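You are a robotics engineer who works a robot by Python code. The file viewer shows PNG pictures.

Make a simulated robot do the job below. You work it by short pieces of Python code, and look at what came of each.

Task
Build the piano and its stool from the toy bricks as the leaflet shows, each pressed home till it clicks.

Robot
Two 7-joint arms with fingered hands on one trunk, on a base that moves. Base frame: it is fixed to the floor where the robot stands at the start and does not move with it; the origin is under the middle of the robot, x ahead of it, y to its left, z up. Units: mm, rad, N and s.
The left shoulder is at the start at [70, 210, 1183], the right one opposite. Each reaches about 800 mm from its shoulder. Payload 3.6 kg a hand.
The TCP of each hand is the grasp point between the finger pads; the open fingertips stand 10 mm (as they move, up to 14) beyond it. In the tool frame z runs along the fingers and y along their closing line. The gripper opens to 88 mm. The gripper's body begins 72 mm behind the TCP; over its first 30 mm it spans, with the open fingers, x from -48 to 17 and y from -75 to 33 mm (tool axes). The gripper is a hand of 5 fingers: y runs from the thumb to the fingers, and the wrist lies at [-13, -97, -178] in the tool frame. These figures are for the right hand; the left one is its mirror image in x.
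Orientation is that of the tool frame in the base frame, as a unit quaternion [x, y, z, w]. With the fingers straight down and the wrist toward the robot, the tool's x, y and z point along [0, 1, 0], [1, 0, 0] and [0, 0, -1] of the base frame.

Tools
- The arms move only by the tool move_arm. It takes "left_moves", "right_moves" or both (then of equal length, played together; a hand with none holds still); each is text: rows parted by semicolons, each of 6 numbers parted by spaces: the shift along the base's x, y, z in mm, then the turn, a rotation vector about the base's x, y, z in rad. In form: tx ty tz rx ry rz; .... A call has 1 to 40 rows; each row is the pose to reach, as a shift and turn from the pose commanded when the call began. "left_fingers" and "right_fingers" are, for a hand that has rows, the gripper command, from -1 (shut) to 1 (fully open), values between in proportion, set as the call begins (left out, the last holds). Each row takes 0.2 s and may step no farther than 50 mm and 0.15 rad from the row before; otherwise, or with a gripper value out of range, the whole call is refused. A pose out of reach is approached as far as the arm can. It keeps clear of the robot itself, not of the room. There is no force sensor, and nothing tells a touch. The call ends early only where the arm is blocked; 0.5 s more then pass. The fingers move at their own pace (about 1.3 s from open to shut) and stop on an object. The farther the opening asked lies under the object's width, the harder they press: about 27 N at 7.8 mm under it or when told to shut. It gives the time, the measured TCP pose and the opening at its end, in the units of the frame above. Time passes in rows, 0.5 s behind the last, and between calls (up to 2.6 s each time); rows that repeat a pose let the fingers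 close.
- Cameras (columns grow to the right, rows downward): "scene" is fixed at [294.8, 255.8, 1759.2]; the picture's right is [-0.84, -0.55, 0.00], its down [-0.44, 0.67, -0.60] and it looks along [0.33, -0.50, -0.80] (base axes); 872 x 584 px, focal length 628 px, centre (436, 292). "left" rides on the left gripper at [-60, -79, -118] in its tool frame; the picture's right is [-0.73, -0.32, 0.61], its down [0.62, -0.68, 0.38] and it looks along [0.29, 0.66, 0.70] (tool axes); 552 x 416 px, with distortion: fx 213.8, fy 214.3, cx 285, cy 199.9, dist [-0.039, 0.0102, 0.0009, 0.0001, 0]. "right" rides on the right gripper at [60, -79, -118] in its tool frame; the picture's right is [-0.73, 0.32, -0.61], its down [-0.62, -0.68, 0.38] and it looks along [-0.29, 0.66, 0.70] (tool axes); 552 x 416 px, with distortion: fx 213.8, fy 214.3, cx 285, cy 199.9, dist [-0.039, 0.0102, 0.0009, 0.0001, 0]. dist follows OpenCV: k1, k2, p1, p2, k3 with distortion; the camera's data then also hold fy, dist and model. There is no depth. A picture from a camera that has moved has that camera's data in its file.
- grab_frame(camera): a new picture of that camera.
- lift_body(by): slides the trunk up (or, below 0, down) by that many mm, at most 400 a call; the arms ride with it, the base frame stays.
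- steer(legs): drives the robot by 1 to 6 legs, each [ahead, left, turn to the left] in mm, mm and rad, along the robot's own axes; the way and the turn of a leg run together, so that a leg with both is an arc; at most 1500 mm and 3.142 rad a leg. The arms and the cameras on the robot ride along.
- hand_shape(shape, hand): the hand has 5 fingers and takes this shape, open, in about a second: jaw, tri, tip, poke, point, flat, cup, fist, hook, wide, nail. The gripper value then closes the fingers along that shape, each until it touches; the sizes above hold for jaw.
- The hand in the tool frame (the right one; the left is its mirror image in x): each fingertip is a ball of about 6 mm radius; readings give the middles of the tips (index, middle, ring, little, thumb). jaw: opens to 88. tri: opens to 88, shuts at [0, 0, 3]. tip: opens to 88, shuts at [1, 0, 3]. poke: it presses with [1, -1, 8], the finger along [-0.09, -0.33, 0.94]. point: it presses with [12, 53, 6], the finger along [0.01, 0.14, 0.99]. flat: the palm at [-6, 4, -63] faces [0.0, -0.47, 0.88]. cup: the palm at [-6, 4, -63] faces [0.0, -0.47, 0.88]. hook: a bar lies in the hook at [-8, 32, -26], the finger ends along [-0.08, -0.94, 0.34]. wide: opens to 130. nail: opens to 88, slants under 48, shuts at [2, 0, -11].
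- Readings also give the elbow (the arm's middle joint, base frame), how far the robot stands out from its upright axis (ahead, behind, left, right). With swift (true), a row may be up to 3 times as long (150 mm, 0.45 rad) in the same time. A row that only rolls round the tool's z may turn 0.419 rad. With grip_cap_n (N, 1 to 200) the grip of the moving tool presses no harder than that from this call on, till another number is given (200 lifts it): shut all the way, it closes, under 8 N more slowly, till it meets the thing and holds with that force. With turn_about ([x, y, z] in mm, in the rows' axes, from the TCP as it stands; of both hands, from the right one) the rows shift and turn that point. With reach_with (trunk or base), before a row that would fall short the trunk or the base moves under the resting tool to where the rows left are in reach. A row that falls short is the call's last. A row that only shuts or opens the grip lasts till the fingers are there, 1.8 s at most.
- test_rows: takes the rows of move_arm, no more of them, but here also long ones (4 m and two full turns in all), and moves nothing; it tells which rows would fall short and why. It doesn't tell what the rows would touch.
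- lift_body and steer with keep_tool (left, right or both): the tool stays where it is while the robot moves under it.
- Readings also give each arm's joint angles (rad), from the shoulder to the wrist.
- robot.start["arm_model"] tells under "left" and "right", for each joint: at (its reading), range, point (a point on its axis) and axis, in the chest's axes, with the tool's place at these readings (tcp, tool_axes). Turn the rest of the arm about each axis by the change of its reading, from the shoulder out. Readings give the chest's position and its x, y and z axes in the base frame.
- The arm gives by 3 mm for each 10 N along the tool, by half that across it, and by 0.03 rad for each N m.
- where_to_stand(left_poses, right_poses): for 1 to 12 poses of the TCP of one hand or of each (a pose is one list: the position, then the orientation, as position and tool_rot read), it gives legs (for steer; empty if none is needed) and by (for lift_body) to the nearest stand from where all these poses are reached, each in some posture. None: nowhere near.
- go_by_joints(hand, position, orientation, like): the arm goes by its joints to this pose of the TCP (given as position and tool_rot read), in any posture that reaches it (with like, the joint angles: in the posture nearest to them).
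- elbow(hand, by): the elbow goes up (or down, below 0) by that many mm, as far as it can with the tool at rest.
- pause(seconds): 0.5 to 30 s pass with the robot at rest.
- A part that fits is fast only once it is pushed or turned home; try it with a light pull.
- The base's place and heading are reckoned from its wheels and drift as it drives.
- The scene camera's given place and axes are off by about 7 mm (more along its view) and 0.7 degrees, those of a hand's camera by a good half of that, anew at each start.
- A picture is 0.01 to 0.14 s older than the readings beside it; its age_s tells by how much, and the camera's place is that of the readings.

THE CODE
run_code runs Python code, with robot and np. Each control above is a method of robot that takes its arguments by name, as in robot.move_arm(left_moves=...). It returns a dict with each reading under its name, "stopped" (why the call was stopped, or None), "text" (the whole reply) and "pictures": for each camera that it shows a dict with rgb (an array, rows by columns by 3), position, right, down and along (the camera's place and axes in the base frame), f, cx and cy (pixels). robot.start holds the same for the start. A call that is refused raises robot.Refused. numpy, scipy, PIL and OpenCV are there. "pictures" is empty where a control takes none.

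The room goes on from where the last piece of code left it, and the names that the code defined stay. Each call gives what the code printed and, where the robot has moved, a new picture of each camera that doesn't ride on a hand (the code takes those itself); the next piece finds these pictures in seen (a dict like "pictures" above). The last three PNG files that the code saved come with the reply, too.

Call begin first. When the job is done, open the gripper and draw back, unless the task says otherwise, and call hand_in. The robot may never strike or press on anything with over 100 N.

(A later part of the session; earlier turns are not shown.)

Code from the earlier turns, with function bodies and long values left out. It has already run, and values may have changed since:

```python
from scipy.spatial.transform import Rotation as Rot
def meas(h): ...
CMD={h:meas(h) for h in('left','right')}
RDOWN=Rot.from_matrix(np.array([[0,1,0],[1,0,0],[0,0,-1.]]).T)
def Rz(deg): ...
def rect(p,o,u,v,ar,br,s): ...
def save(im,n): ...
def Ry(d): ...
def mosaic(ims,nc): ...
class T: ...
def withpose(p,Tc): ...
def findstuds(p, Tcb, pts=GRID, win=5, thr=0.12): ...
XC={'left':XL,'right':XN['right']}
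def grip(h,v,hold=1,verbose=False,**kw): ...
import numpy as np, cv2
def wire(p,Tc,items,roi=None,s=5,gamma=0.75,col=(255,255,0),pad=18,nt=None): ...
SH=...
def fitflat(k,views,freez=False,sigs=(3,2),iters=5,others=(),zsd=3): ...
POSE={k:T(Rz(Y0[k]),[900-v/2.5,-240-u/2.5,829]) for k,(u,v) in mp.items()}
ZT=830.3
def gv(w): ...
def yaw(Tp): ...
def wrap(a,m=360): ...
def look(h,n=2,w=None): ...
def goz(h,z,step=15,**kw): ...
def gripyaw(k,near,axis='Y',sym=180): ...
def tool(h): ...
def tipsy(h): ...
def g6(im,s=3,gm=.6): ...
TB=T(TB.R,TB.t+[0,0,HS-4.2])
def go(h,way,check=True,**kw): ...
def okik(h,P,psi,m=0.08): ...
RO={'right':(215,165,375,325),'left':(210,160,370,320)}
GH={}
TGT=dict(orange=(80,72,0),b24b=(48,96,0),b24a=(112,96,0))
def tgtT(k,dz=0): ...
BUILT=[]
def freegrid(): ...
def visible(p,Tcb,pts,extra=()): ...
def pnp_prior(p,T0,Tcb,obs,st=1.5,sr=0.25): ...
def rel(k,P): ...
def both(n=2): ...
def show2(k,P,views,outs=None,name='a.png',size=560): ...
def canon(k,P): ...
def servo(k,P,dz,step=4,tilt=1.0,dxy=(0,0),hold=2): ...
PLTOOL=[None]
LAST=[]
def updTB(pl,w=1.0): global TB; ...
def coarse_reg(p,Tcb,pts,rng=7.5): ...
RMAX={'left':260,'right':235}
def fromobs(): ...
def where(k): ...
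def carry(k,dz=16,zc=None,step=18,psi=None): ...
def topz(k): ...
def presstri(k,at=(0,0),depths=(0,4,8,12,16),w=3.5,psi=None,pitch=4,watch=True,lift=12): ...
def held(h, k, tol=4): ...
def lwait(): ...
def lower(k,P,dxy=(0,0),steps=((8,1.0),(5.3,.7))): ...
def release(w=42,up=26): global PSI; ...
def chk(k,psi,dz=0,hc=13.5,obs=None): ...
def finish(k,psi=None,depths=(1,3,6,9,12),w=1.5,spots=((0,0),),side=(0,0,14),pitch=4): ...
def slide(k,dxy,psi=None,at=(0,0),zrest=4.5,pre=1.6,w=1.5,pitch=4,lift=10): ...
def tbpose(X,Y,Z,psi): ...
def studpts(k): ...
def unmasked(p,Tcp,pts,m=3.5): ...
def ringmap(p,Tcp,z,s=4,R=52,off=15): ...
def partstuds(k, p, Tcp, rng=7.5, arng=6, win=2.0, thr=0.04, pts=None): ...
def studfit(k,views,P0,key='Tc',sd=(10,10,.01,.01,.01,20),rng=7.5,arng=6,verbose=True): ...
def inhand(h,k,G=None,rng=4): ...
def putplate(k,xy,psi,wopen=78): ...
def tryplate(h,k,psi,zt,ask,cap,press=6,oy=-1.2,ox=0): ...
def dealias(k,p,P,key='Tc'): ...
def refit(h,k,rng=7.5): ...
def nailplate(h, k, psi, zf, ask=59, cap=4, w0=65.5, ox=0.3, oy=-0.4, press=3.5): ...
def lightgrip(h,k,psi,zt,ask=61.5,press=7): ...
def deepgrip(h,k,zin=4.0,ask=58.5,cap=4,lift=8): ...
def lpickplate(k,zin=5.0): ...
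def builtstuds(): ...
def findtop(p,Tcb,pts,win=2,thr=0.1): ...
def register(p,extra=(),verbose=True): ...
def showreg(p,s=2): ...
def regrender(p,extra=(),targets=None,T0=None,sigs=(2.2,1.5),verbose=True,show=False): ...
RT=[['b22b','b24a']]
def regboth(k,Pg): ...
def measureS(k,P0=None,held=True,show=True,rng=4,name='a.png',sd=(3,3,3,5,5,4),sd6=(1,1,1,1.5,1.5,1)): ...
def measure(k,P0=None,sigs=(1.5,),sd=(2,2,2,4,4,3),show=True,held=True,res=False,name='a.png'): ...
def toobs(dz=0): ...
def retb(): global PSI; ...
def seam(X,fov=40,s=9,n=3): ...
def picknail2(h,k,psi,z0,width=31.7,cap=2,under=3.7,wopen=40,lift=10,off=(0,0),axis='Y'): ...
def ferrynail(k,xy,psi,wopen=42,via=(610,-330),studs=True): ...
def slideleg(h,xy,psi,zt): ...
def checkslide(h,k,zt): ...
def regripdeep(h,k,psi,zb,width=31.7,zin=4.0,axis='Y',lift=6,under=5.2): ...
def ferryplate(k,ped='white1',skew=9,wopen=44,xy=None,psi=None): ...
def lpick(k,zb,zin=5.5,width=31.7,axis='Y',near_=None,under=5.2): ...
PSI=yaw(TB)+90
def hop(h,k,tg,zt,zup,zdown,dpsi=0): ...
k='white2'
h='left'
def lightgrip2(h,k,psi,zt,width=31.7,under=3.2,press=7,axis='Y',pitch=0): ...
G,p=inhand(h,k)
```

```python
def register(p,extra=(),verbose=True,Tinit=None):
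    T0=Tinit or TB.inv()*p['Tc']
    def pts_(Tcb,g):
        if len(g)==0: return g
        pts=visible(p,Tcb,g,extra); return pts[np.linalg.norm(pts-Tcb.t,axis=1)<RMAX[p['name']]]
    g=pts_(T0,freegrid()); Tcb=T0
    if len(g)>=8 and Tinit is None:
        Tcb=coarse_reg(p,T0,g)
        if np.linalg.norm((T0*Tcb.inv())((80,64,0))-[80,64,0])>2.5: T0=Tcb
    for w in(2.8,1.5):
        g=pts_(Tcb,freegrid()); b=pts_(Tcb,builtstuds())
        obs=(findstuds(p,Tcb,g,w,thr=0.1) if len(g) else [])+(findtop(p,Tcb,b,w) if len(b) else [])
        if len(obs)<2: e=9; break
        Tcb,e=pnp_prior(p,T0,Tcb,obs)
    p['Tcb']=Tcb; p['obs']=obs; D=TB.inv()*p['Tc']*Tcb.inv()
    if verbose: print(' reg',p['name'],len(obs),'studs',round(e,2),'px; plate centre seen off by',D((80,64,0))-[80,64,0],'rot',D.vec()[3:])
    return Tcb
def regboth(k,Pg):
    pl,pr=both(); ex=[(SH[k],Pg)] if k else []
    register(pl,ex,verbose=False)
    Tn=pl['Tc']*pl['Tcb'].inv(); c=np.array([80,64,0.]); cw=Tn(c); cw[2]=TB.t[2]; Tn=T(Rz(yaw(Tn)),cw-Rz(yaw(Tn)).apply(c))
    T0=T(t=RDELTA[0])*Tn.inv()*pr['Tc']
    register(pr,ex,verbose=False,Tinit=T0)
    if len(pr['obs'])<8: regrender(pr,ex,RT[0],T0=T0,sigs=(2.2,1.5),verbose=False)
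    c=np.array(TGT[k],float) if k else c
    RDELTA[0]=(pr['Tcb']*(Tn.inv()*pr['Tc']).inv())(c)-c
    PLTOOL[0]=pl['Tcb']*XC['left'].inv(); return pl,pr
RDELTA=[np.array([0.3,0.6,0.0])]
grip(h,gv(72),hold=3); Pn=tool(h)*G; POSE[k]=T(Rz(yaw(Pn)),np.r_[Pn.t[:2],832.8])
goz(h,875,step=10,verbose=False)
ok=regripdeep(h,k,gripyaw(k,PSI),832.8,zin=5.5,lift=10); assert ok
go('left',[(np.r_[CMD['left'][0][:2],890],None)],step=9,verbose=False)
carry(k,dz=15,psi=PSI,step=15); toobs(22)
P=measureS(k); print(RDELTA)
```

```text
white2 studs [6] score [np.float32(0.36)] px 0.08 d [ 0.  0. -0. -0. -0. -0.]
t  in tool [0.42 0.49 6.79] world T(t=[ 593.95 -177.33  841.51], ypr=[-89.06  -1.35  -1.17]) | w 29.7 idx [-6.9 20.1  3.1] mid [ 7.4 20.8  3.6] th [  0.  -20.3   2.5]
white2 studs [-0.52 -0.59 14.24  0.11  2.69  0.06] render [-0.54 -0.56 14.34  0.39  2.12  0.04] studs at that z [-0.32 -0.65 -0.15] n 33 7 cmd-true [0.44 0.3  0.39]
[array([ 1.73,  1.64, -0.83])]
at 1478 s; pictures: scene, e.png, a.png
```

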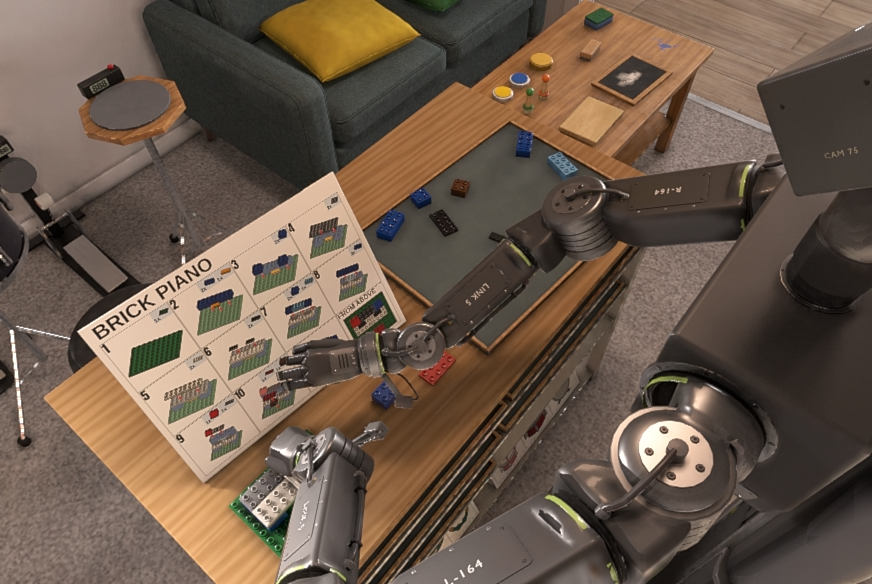

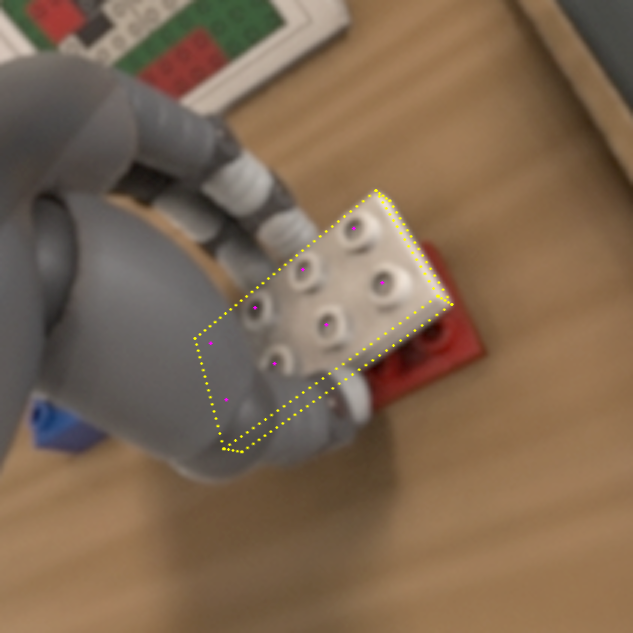

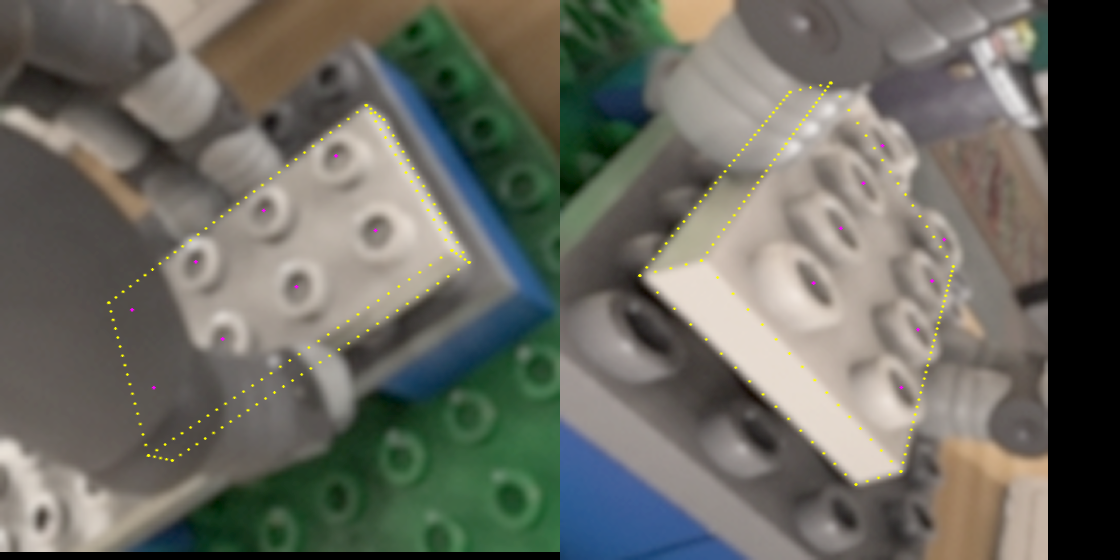

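```python
print(GH['left'])
for dz,t in((10,.8),(7.6,.6),(6.0,.3)):
    servo(k,P,dz,tilt=t,dxy=(0.4,0)); print('err',meas('left')[0]-CMD['left'][0]); P=measureS(k,show=False)
show2(k,P,LAST)
```

```text
T(t=[0.42 0.17 7.06], ypr=[-178.57   -0.92  179.07])
err [0.31 0.27 0.94]
white2 studs [ 0.48  0.3  10.64 -0.    1.01  0.96] render [ 0.49  0.12 10.94  0.47  0.24  0.81] studs at that z [0.81 0.17 0.6 ] n 33 4 cmd-true [ 0.69  0.16 -0.42]
err [-0.1  -0.81 -0.33]
white2 studs [ 0.67  0.    8.63 -0.53 -0.19 -0.96] render [ 0.67  0.35  7.99  0.07 -1.71 -1.01] studs at that z [ 0.93  0.41 -1.57] n 33 5 cmd-true [ 0.15 -0.23 -0.62]
err [ 0.34 -0.58  0.77]
white2 studs [ 0.86  0.63  5.75 -0.67 -0.59  1.2 ] render [ 0.8   0.51  5.98 -0.14 -1.33  1.35] studs at that z [1.17 0.54 0.89] n 33 4 cmd-true [ 0.08 -0.78 -0.72]
at 1481 s; pictures: scene, a.png
```

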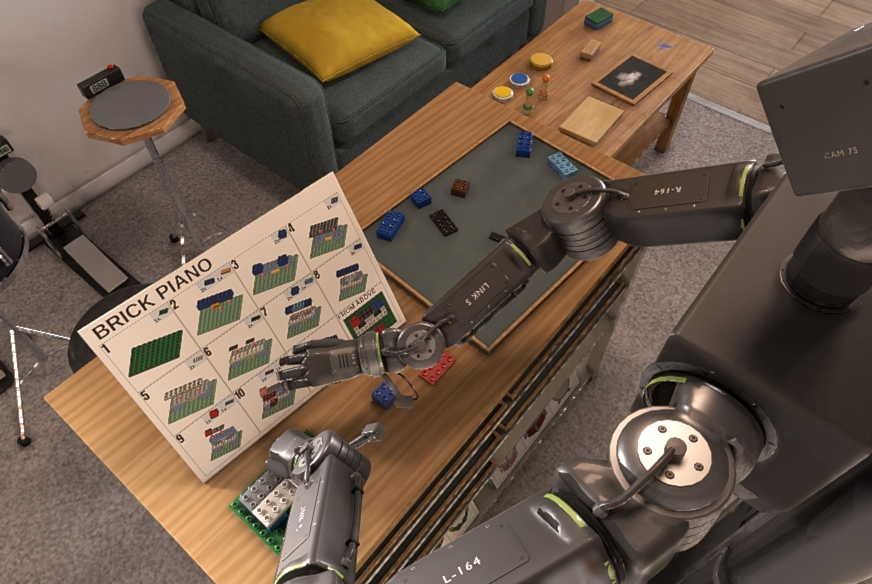

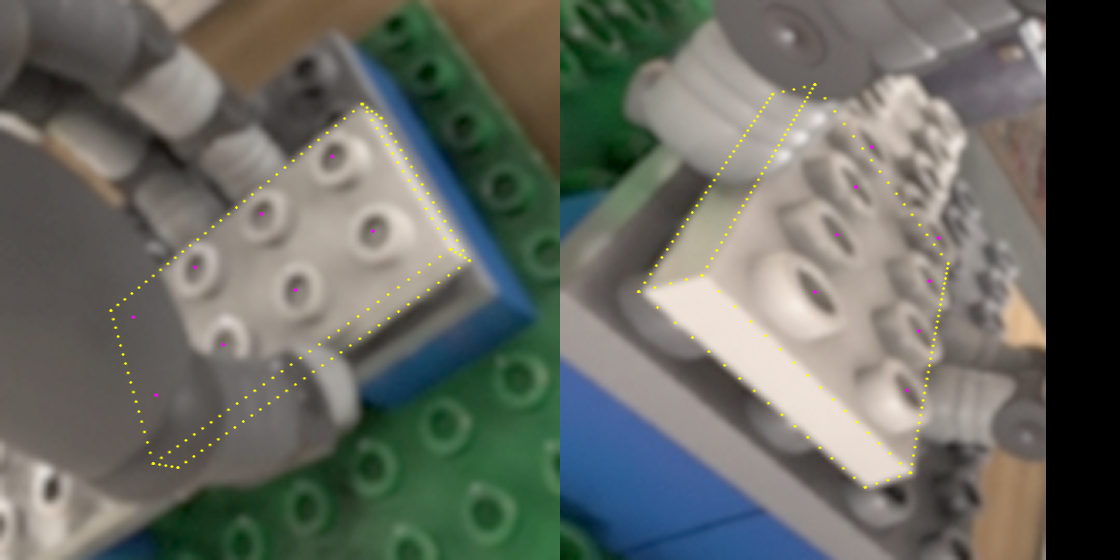

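```python
def servo2(k,P,dz,g=0.7,gy=0.55,tilt=0.4,dxy=(0,0),step=4,hold=2):
    P=canon(k,P); e=rel(k,P); t=tgtT(k).t
    Td=T(Rot.from_euler('xyz',[e[3]*(1-tilt),e[4]*(1-tilt),e[5]*(1-gy)],degrees=True),t+[e[0]+g*(dxy[0]-e[0]),e[1]+g*(dxy[1]-e[1]),dz])
    D=Td*P.inv(); Tn=TB*D*TB.inv()*tool('left'); GH['left']=PLTOOL[0].inv()*P
    go('left',[(Tn.t,Tn.q)],step=step,astep=0.04,hold=hold,verbose=False)
for i in range(3):
    servo2(k,P,6.2,g=.85,dxy=(0.25,0)); print('err',meas('left')[0]-CMD['left'][0]); P=measureS(k,show=False); e=rel(k,P)
    if abs(e[0]-0.25)<0.3 and abs(e[1])<0.35 and abs(e[5])<0.5: break
show2(k,P,LAST)
```

```text
err [-1.28 -0.21 -0.35]
white2 studs [ 0.14 -0.92  6.03 -1.06  0.16  0.99] render [ 0.03 -0.74  6.02 -0.19 -0.38  1.09] studs at that z [ 0.3  -0.72  0.62] n 33 5 cmd-true [ 0.26 -0.   -0.44]
err [-0.38 -0.56  0.67]
white2 studs [-0.33  0.72  5.93 -0.93  1.59 -0.59] render [-0.44  0.81  6.08 -0.27  1.31 -0.71] studs at that z [-0.19  0.8  -0.9 ] n 33 5 cmd-true [-0.13 -0.64 -0.63]
err [-0.94  0.3  -0.26]
white2 studs [-0.36 -0.28  5.94 -0.77  0.99 -0.32] render [-0.54 -0.33  5.96 -0.08  0.62 -0.2 ] studs at that z [-0.25 -0.14 -0.6 ] n 33 5 cmd-true [ 0.41 -0.2  -0.63]
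at 1483 s; pictures: scene, a.png
```

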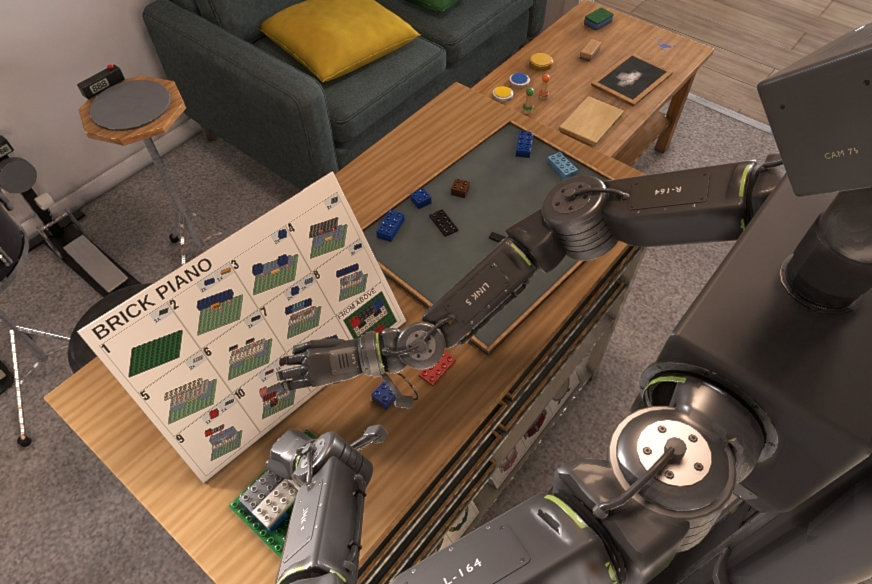

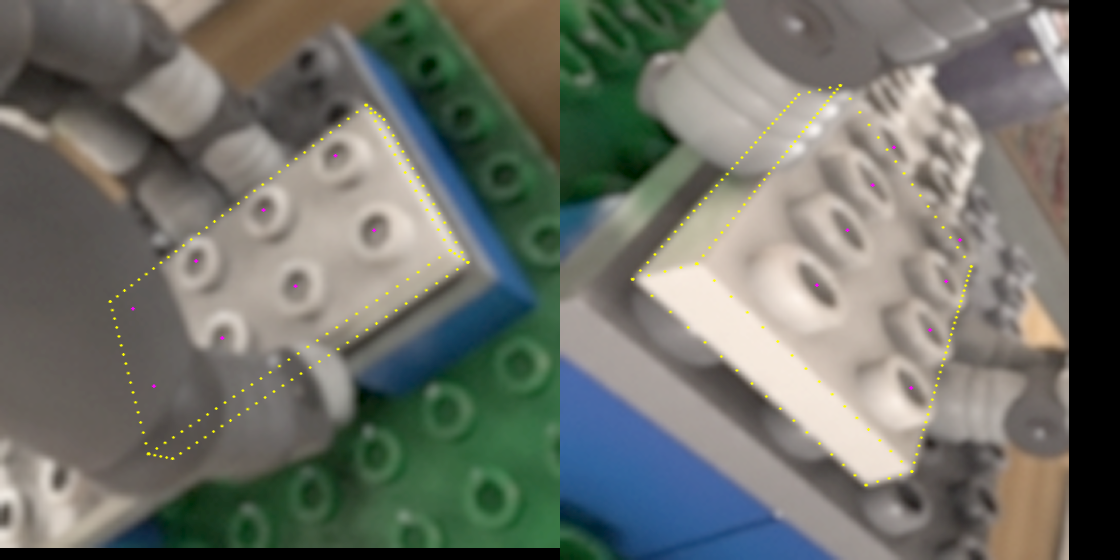

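```python
def shift(d,step=3,hold=2): go('left',[(CMD['left'][0]+TB.q.apply(d),None)],step=step,hold=hold,verbose=False)
shift([0.55,0.15,0]); P=measureS(k,show=False); e=rel(k,P)
if e[0]<-0.1: shift([0.35,0,0]); P=measureS(k,show=False); e=rel(k,P)
print(e)
```

```text
white2 studs [ 0.79  0.12  5.75 -0.8   1.12 -0.28] render [ 0.72 -0.21  6.13 -0.21  0.79 -0.05] studs at that z [ 1.02  0.   -0.5 ] n 33 4 cmd-true [-0.27 -0.37 -0.55]
[ 0.87 -0.1   6.13 -0.22  0.79 -0.28]
at 1484 s; pictures: scene
```

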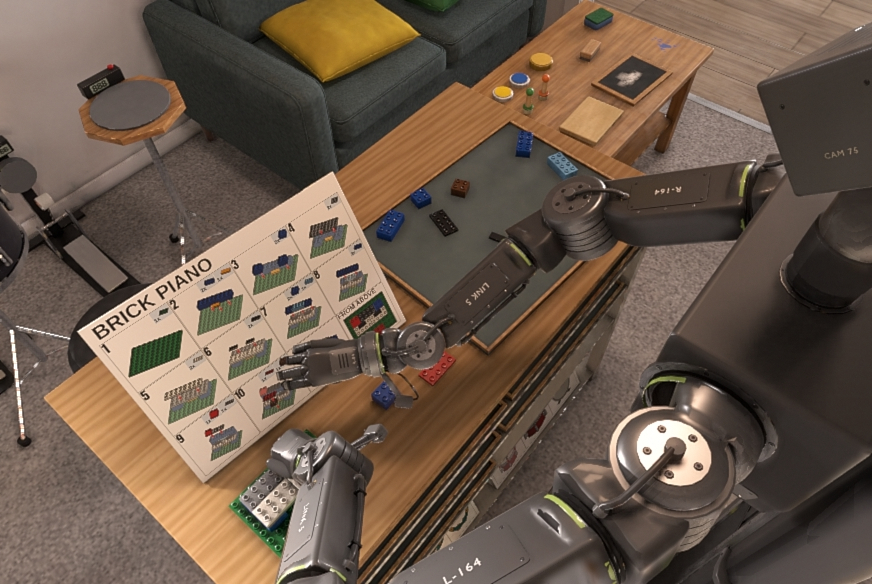

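```python
for i in range(3):
    shift([-0.15,0,0]); P=measureS(k,show=False); e=rel(k,P)
    if e[0]<0.5: break
print(e)
```

```text
white2 studs [ 1.22 -0.19  6.52 -0.93  1.41  1.57] render [ 0.92  0.16  6.16 -0.16  0.91  1.5 ] studs at that z [1.23 0.18 1.32] n 33 4 cmd-true [-0.04 -0.67 -0.65]
white2 studs [ 0.71 -0.51  6.72 -1.15  1.87  0.74] render [ 0.38  0.09  6.22 -0.11  1.41  0.31] studs at that z [0.65 0.07 0.36] n 33 4 cmd-true [-0.18 -0.64 -0.63]
white2 studs [ 0.7  -0.46  6.74 -1.06  1.96  0.74] render [ 0.39  0.12  6.22 -0.07  1.39  0.27] studs at that z [0.67 0.09 0.36] n 33 5 cmd-true [-0.35 -0.64 -0.65]
[ 0.53  0.1   6.22 -0.07  1.4   0.31]
at 1486 s; pictures: scene
```

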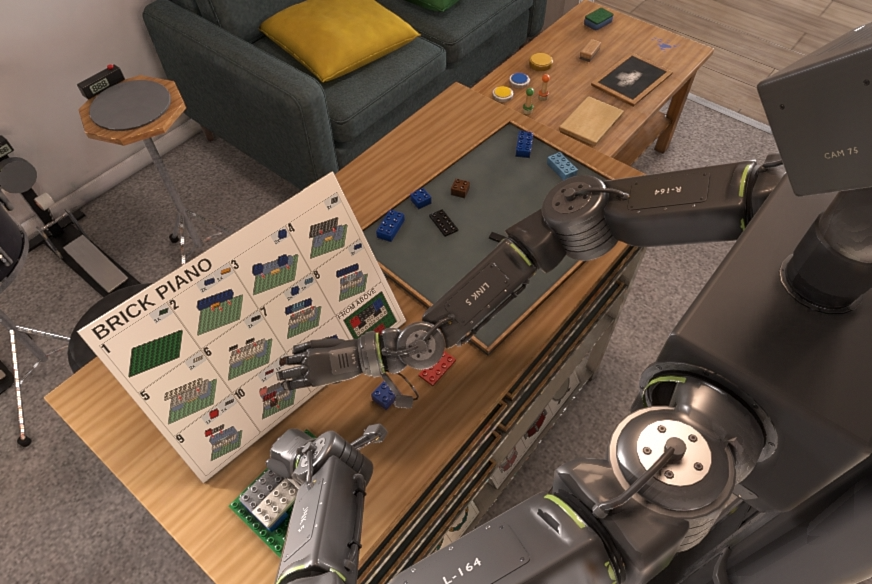

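```python
grip('left',gv(33),hold=4); print(tipsy('left'))
P=measureS(k,P0=tgtT(k,4.3),held=False)
```

```text
w 33.0 idx [-8.5 23.6  4.4] mid [ 7.2 23.1  3.7] th [  0.1 -23.1   2.9]
white2 studs [-0.06 -0.41  4.3  -0.13  1.29  0.41] render [-0.23  0.09  3.44  0.35 -0.06 -0.19] studs at that z [ 0.05  0.12 -0.1 ] n 33 3 cmd-true [-0.31 -0.64 -0.69]
at 1488 s; pictures: scene, a.png
```

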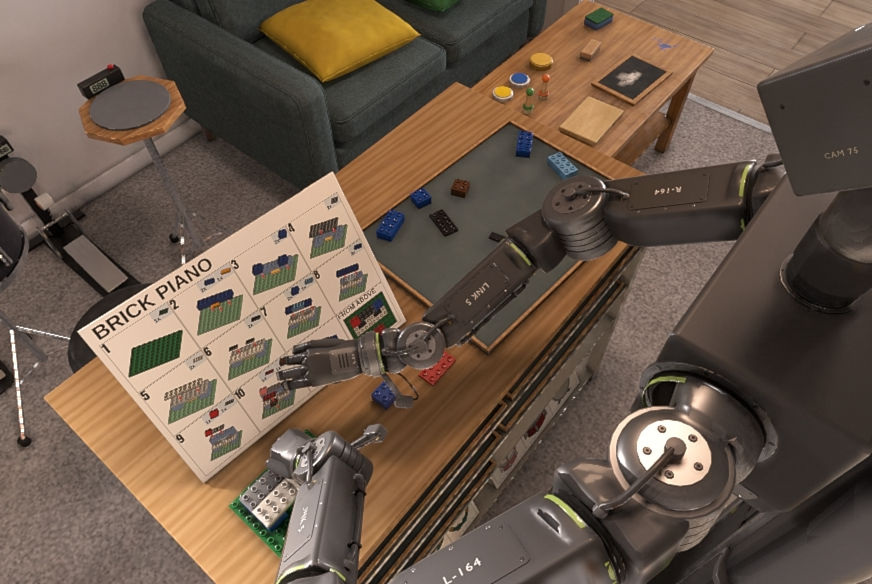

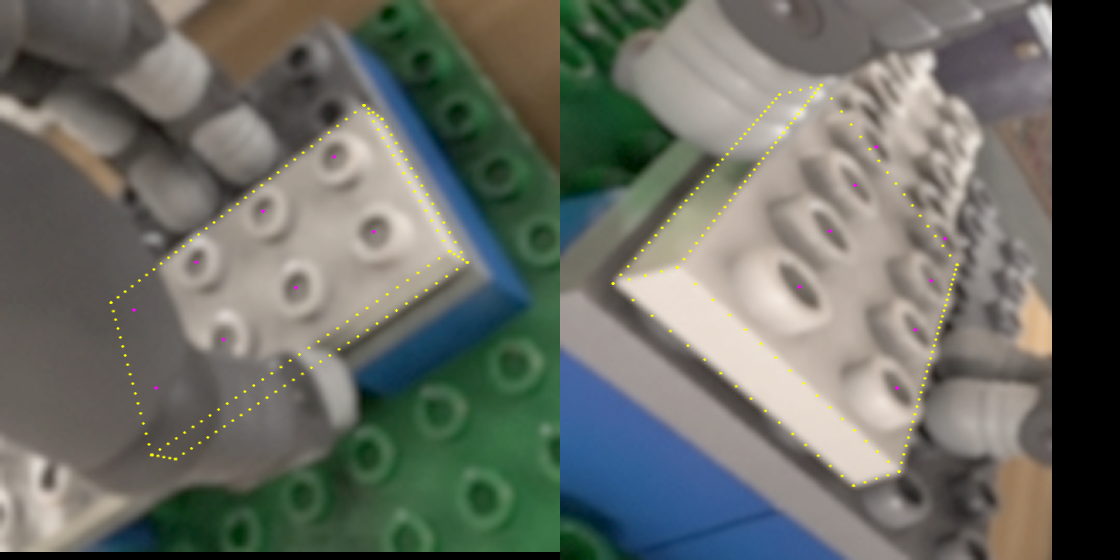

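```python
goz('left',CMD['left'][0][2]+0.6,verbose=False); release(w=38,up=16)
ims=presstri(k,at=(0,0),depths=(0,3,6,9,12),w=1.5); retb()
go('left',[(TB(np.array([80,64,68.])),None)],hold=1,verbose=False)
P=measureS(k,P0=tgtT(k,0.5),held=False,sd6=(1,1,2,2,2,1),show=False)
save(mosaic(ims,3),'a.png'); save(seam((140,70,26),fov=45,s=11),'e.png')
```

```text
white2 (0, 0) d0: z+2.7 F9 | d3: z+2.0 F17 | d6: z+0.3 F21 | d9: z-1.6 F25 | d12: z-0.0 F40 | w 3.2 idx [-7.5  6.2  2.9] mid [6.6 6.9 2.9] th [ 1.3 -8.1  1.9]
white2 studs [-0.04 -0.12 -0.05 -0.23  0.48  0.23] render [ 0.08  0.01 -0.02  0.47 -0.55 -0.26] studs at that z [ 0.13 -0.02 -0.24] n 46 13 cmd-true [-0.91 -0.37 -0.89]
at 1502 s; pictures: scene, a.png, e.png
```

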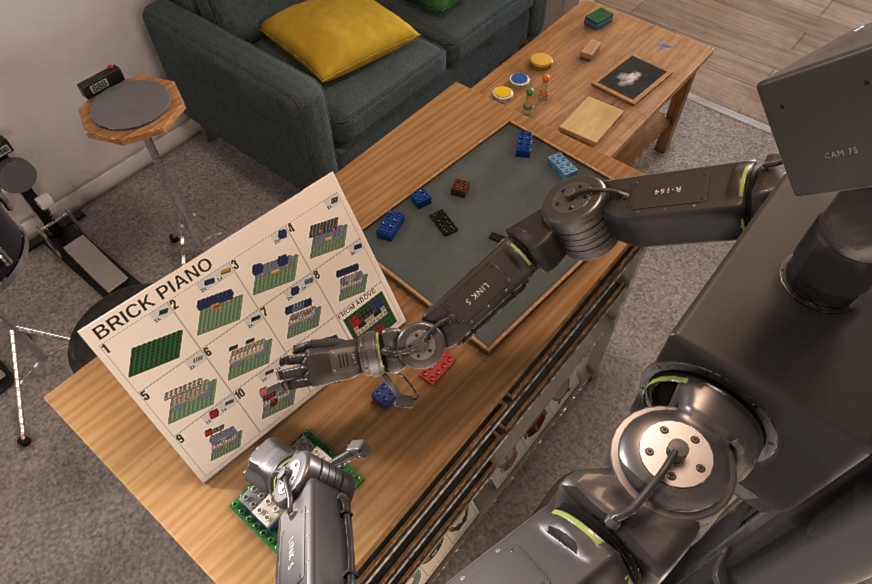

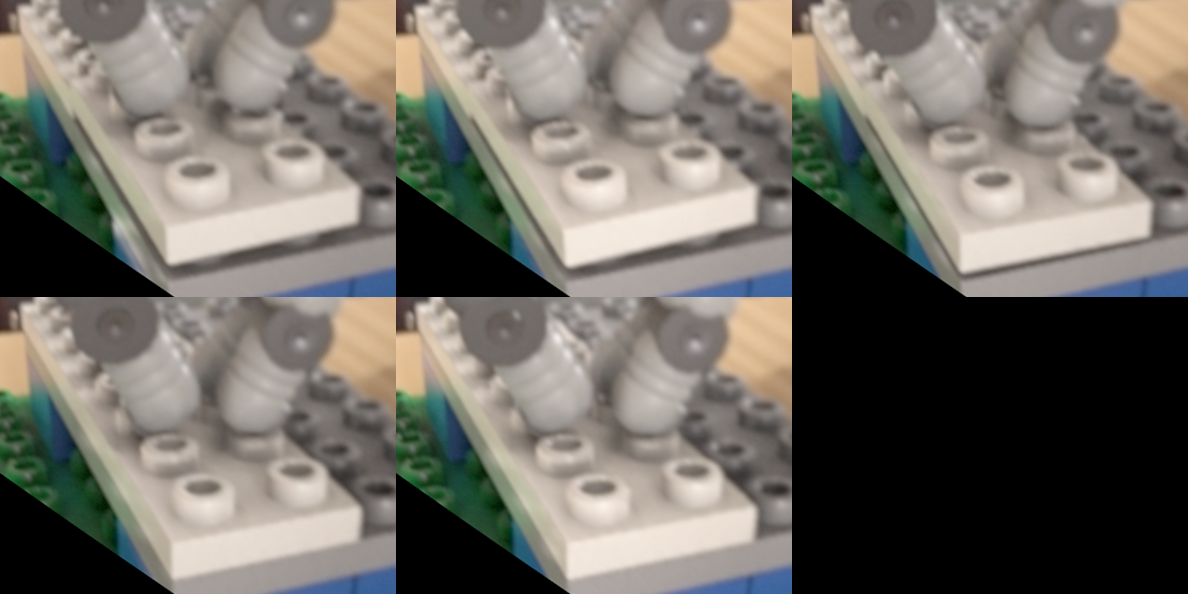

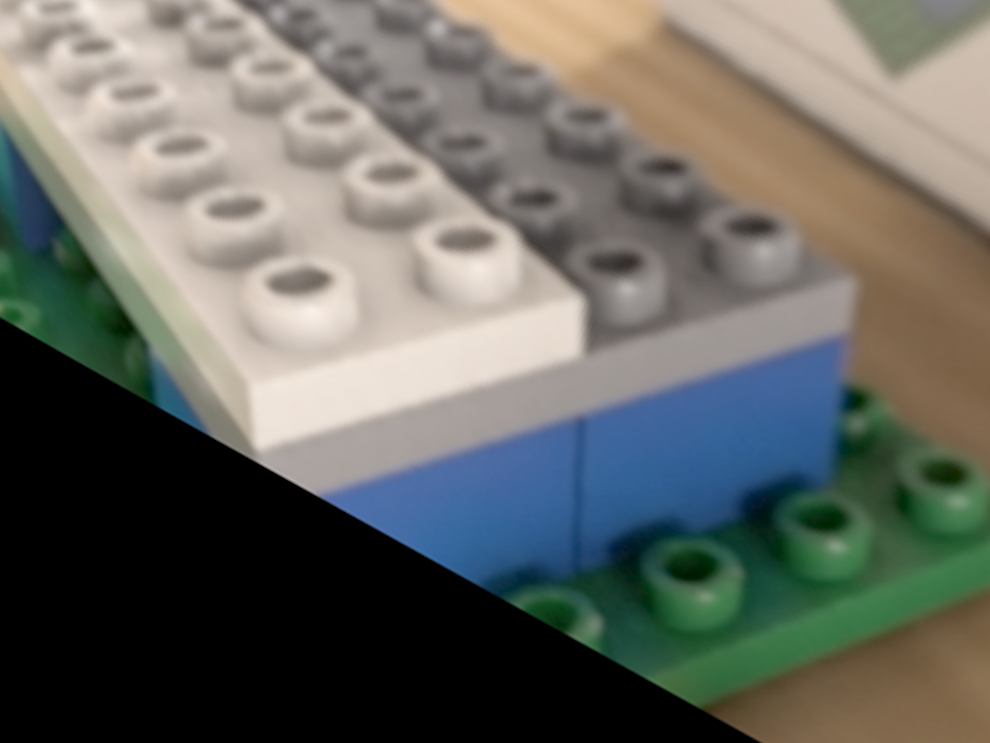

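```python
BUILT.append('white2'); updTB(LAST[0]); PSI=yaw(TB)+90; print(TB)
lwait(); fromobs(); h='right'
views=[]
for P_,ps in(((610,-310,880),-10),((590,-290,880),-95)):
    go(h,[(P_,Rz(ps)*RDOWN)],step=30,hold=2,fingers=gv(60),verbose=False); views.append(look(h)); print(views[-1]['Tc'].t)
ims=[]
for z in(840,843):
    for p in views:
        im=rect(withpose(p,p['Tc']),np.array([585,-260,z]),np.array([0,-1.,0]),np.array([1.,0,0]),(-35,35),(-65,65),5); ims.append(g6(im,1))
save(mosaic(ims,4),'e.png')
```

```text
T(t=[594.44 205.58 828.2 ], ypr=[-96.27   0.     0.  ])
[ 547.51 -237.28  999.15]
[ 657.   -221.41  999.15]
at 1513 s; pictures: scene, e.png
```

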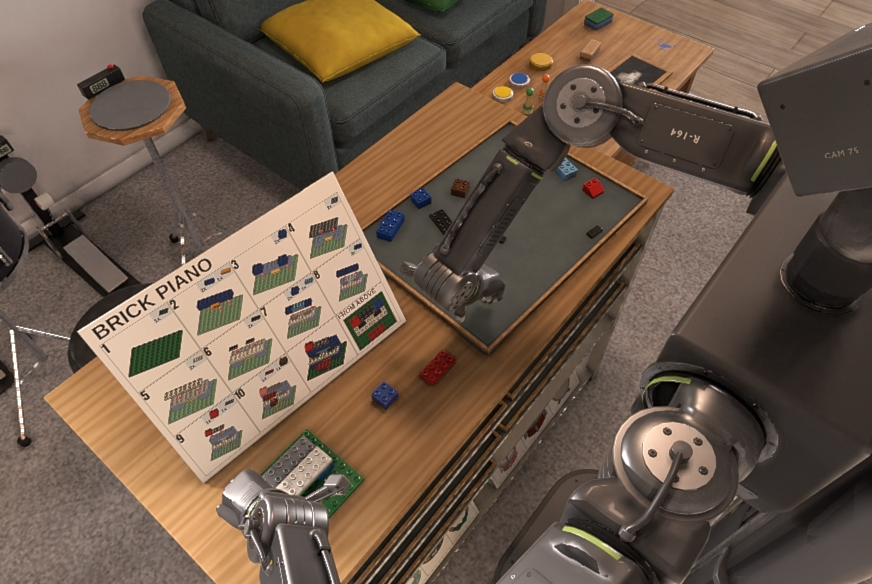

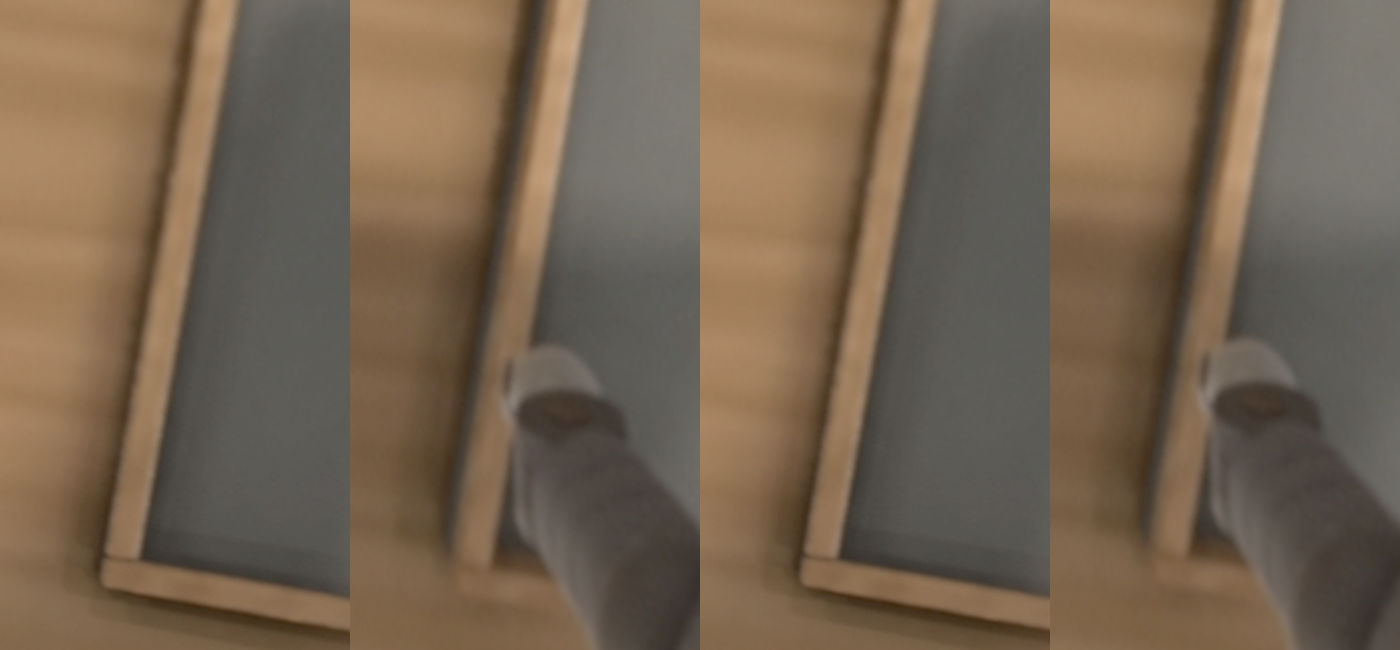

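```python
go(h,[((600,-400,895),Rz(-40)*RDOWN),((530,-600,880),Rz(-20)*RDOWN)],step=35,hold=2,fingers=gv(60),verbose=False)
p=look(h); fitflat('t2',[p],sigs=(3,2,1.2))
im=rect(withpose(p,p['Tc']),np.array([500,-598,ZT+6.4]),np.array([0,-1.,0]),np.array([1.,0,0]),(-60,60),(-50,50),6); save(g6(im,1),'e.png')
for ps in(-107,73,-17): print(ps,okik(h,np.r_[POSE['t2'].t[:2],837],ps))
```

```text
t2 T(t=[ 497.47 -596.18  830.3 ], ypr=[-105.92    0.      0.  ]) d [1.12 1.49 1.  ] sd [0.35 0.47 1.31] rms [1.9]
-107 False
73 True
-17 True
at 1517 s; pictures: scene, e.png
```

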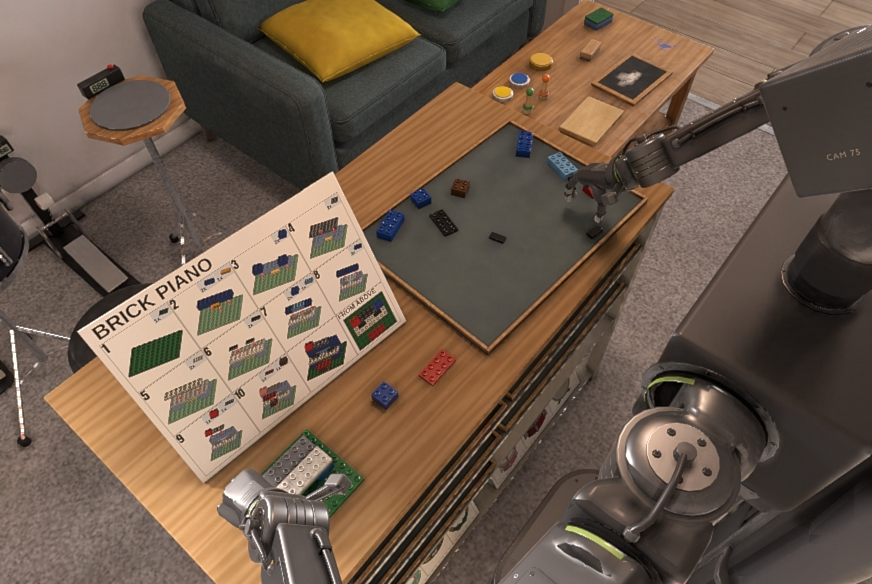

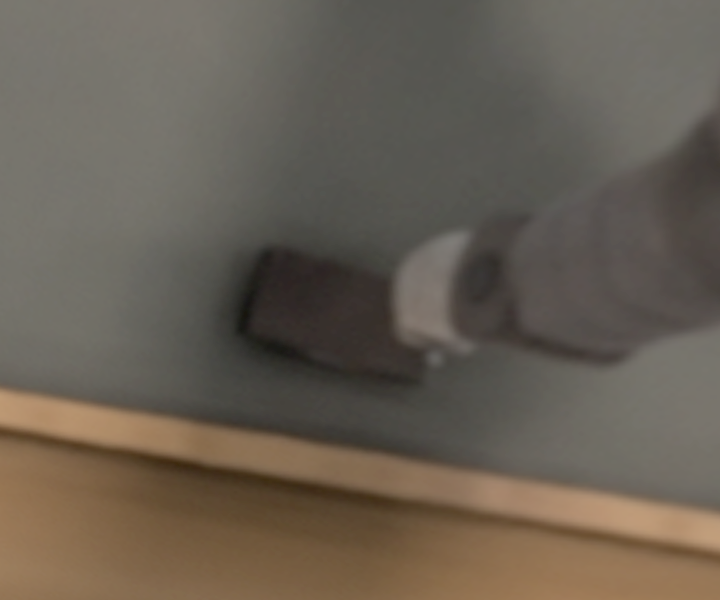

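```python
for P_,ps in(((497,-596,837),74),((560,-560,837),74),((610,-510,837),74),((650,-479,845),74),((650,-479,845),60),((758,-456,837),-27),((758,-456,837),63)): print(P_,ps,okik(h,np.array(P_,float),ps))
def refitT(h,k,sigs=(2.2,1.3),others=()):
    p=look(h); fitflat(k,[p],sigs=sigs,others=others); return p
def lightgripT(h,k,psi,zt,width=31.7,under=3.2,press=7,axis='X',pitch=0,others=()):
    sx=-1 if h=='right' else 1; Q=Rz(psi)*RDOWN
    go(h,[(np.r_[CMD[h][0][:2],max(CMD[h][0][2],zt+28)],None),(np.r_[POSE[k].t[:2],zt+28],Q),(np.r_[POSE[k].t[:2]+Q.apply([sx*10,0,0])[:2],zt+20],None)],fingers=gv(width+14),hold=2,step=25,grip_cap_n=4,verbose=False)
    p=refitT(h,k,others=others); save(wire(p,p['Tc'],[(SH[k],POSE[k])],s=4,gamma=.6,pad=40),'e.png')
    psi=gripyaw(k,psi,axis); Q=Rz(psi)*Ry(-pitch)*RDOWN; xy=(POSE[k].t-Q.apply([0,-0.6,3]))[:2]
    go(h,[(np.r_[xy,zt+14],Q)],fingers=gv(width+7),hold=2,verbose=False)
    goz(h,zt,step=4,hold=1,verbose=False); print('down err',meas(h)[0]-CMD[h][0])
    if meas(h)[0][2]-zt>2.2: goz(h,zt+26); raise RuntimeError('blocked')
    grip(h,gv(width-under),hold=4)
    if press: goz(h,zt-press,step=2.5,verbose=False)
    print(tipsy(h),meas(h)[0][2])
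    GH[h]=T(Q,np.r_[xy,zt+0.8]).inv()*POSE[k]
k2='t2'
go(h,[((520,-590,880),Rz(30)*RDOWN),((505,-596,875),Rz(74)*RDOWN)],step=30,verbose=False)
lightgripT(h,k2,74,837.3,press=0,pitch=1)
go(h,[(np.r_[CMD[h][0][:2],838.5],None),((560,-555,838.5),None),((612,-505,838.5),None)],step=10,hold=1,verbose=False)
p=look(h); save(wire(p,p['Tc'],[(SH[k2],tool(h)*GH[h]),(SH['t1'],POSE['t1'])],s=3,gamma=.6,pad=60),'a.png')
```

```text
(497, -596, 837) 74 True
(560, -560, 837) 74 True
(610, -510, 837) 74 True
(650, -479, 845) 74 True
(650, -479, 845) 60 True
(758, -456, 837) -27 True
(758, -456, 837) 63 True
t2 T(t=[ 495.94 -594.05  830.3 ], ypr=[-102.41    0.      0.  ]) d [-1.53  2.13  3.5 ] sd [0.45 0.47 1.78] rms [2.7]
down err [ 0.14 -0.18  2.  ]
w 30.6 idx [ 7.2 20.8  3.9] mid [-6.8 21.8  2.7] th [ -0.2 -21.1   2.4] 839.1
at 1531 s; pictures: scene, e.png, a.png
```

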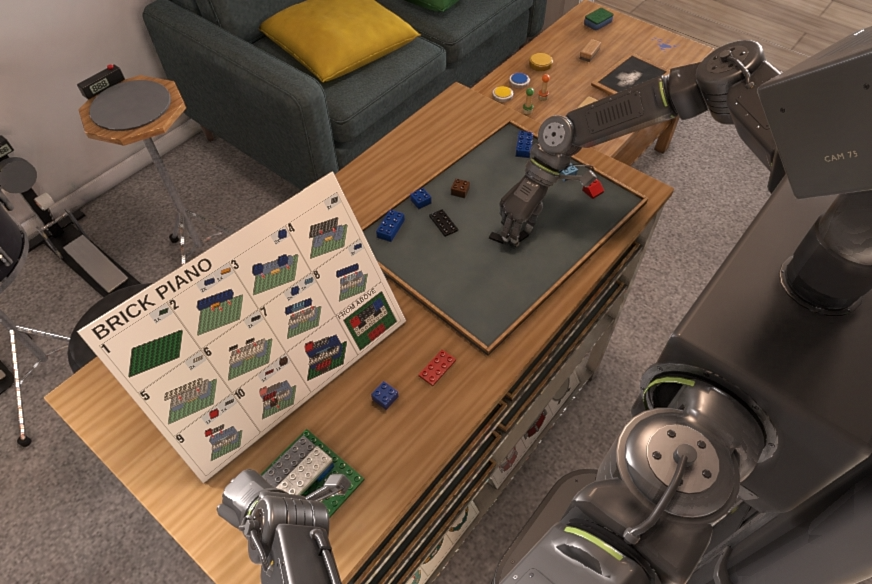

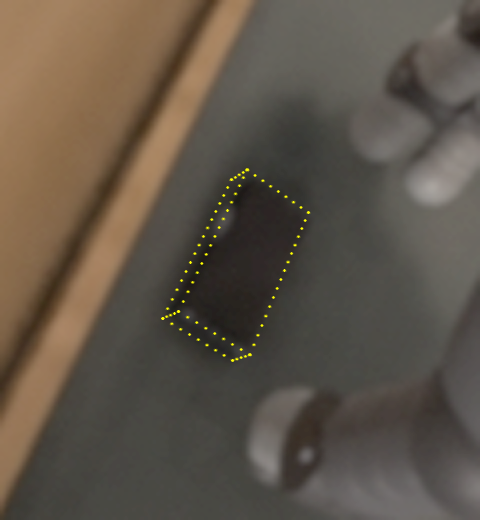

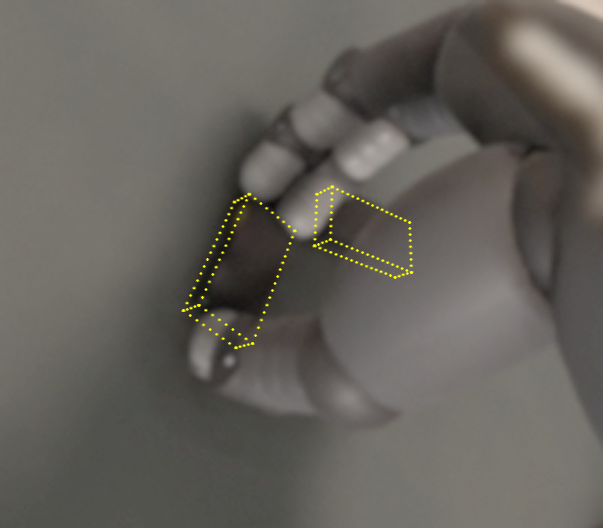

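```python
Pn=tool(h)*GH[h]; POSE[k2]=T(Rz(yaw(Pn)),np.r_[Pn.t[:2],ZT])
grip(h,gv(42),hold=3)
lightgripT(h,k2,77,838.3,press=7,pitch=1,others=['t1'])
goz(h,845,step=3,hold=1,verbose=False)
p=look(h); save(mosaic([wire(p,p['Tc'],[(SH[k2],tool(h)*GH[h])],roi=RO[h],s=3.5,gamma=.6),wire(p,p['Tc'],[(SH[k2],POSE[k2])],roi=RO[h],s=3.5,gamma=.6)],2),'a.png'); held(h,k2); print(tipsy(h))
```

```text
t2 T(t=[ 612.73 -503.77  830.3 ], ypr=[-102.8    0.     0. ]) d [ 0.84  1.76 -0.38] sd [0.36 0.36 1.55] rms [2.9]
down err [ 0.45 -0.46 -0.7 ]
w 29.1 idx [ 7.3 21.2  4.9] mid [-6.3 20.7  3.1] th [ -0.2 -21.6   2.9] 838.1
 in hand: dz [-1.17] rms [2.1]
w 27.7 idx [ 7.3 21.2  4.9] mid [-6.3 20.7  3.1] th [ -0.3 -20.1   3.1]
at 1541 s; pictures: scene, e.png, a.png
```

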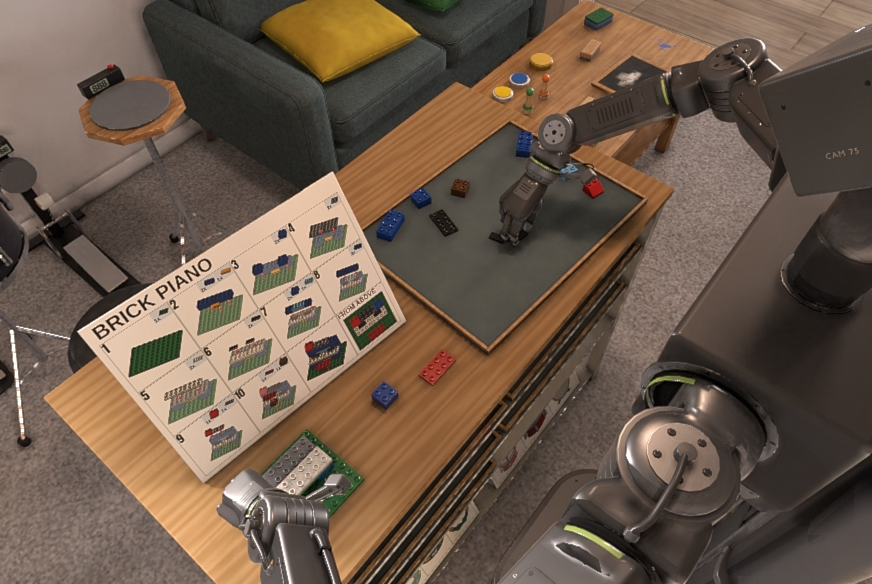

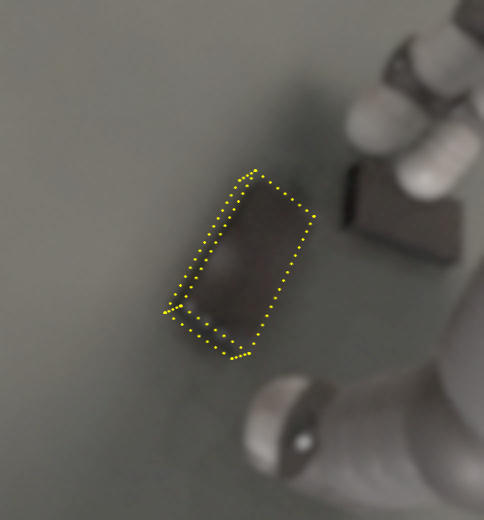

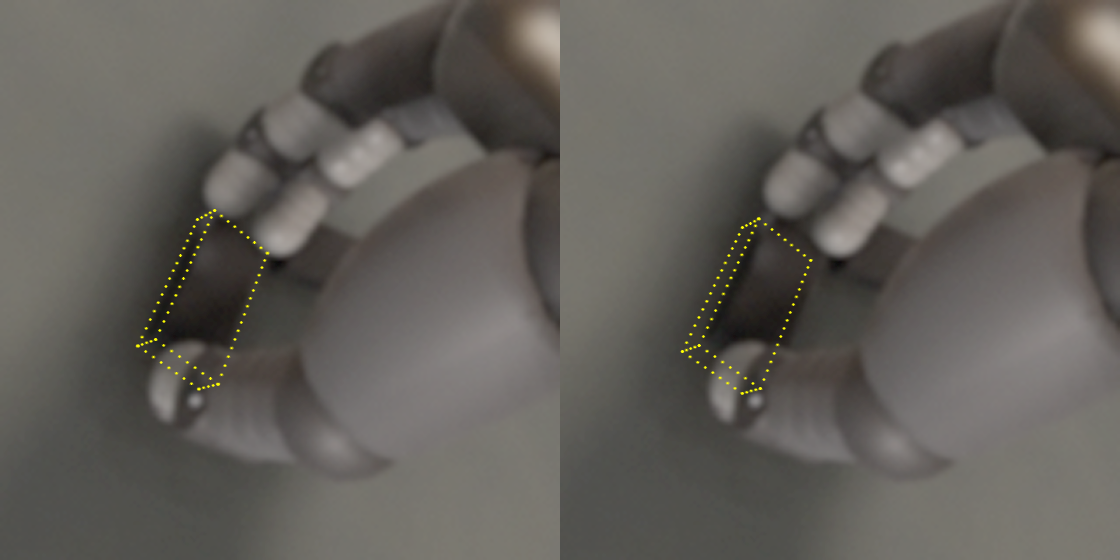

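```python
hop(h,k2,POSE['t1'].t[:2],842,850,844.8)
p0=look(h); Pn=tool(h)*GH[h]; POSE[k2]=T(Rz(yaw(Pn)),np.r_[Pn.t[:2],ZT+6.4])
grip(h,gv(42),hold=3); go(h,[(CMD[h][0]+[0,0,12],None),(CMD[h][0]+[0,0,20]+CMD[h][1].apply([-14,0,0]),None)],step=8,hold=1,verbose=False)
p=look(h); fitflat(k2,[p],sigs=(2,1.2),others=['t1'])
save(mosaic([wire(p0,p0['Tc'],[(SH[k2],Pn)],roi=RO[h],s=3.5,gamma=.6),wire(p,p['Tc'],[(SH[k2],POSE[k2]),(SH['t1'],POSE['t1'])],roi=RO[h],s=3.5,gamma=.6)],2),'a.png')
```

```text
t2 T(t=[ 651.09 -478.09  836.7 ], ypr=[-103.73    0.      0.  ]) d [ 0.8   1.4  -0.93] sd [0.24 0.32 0.76] rms [2.6]
at 1546 s; pictures: scene, a.png
```

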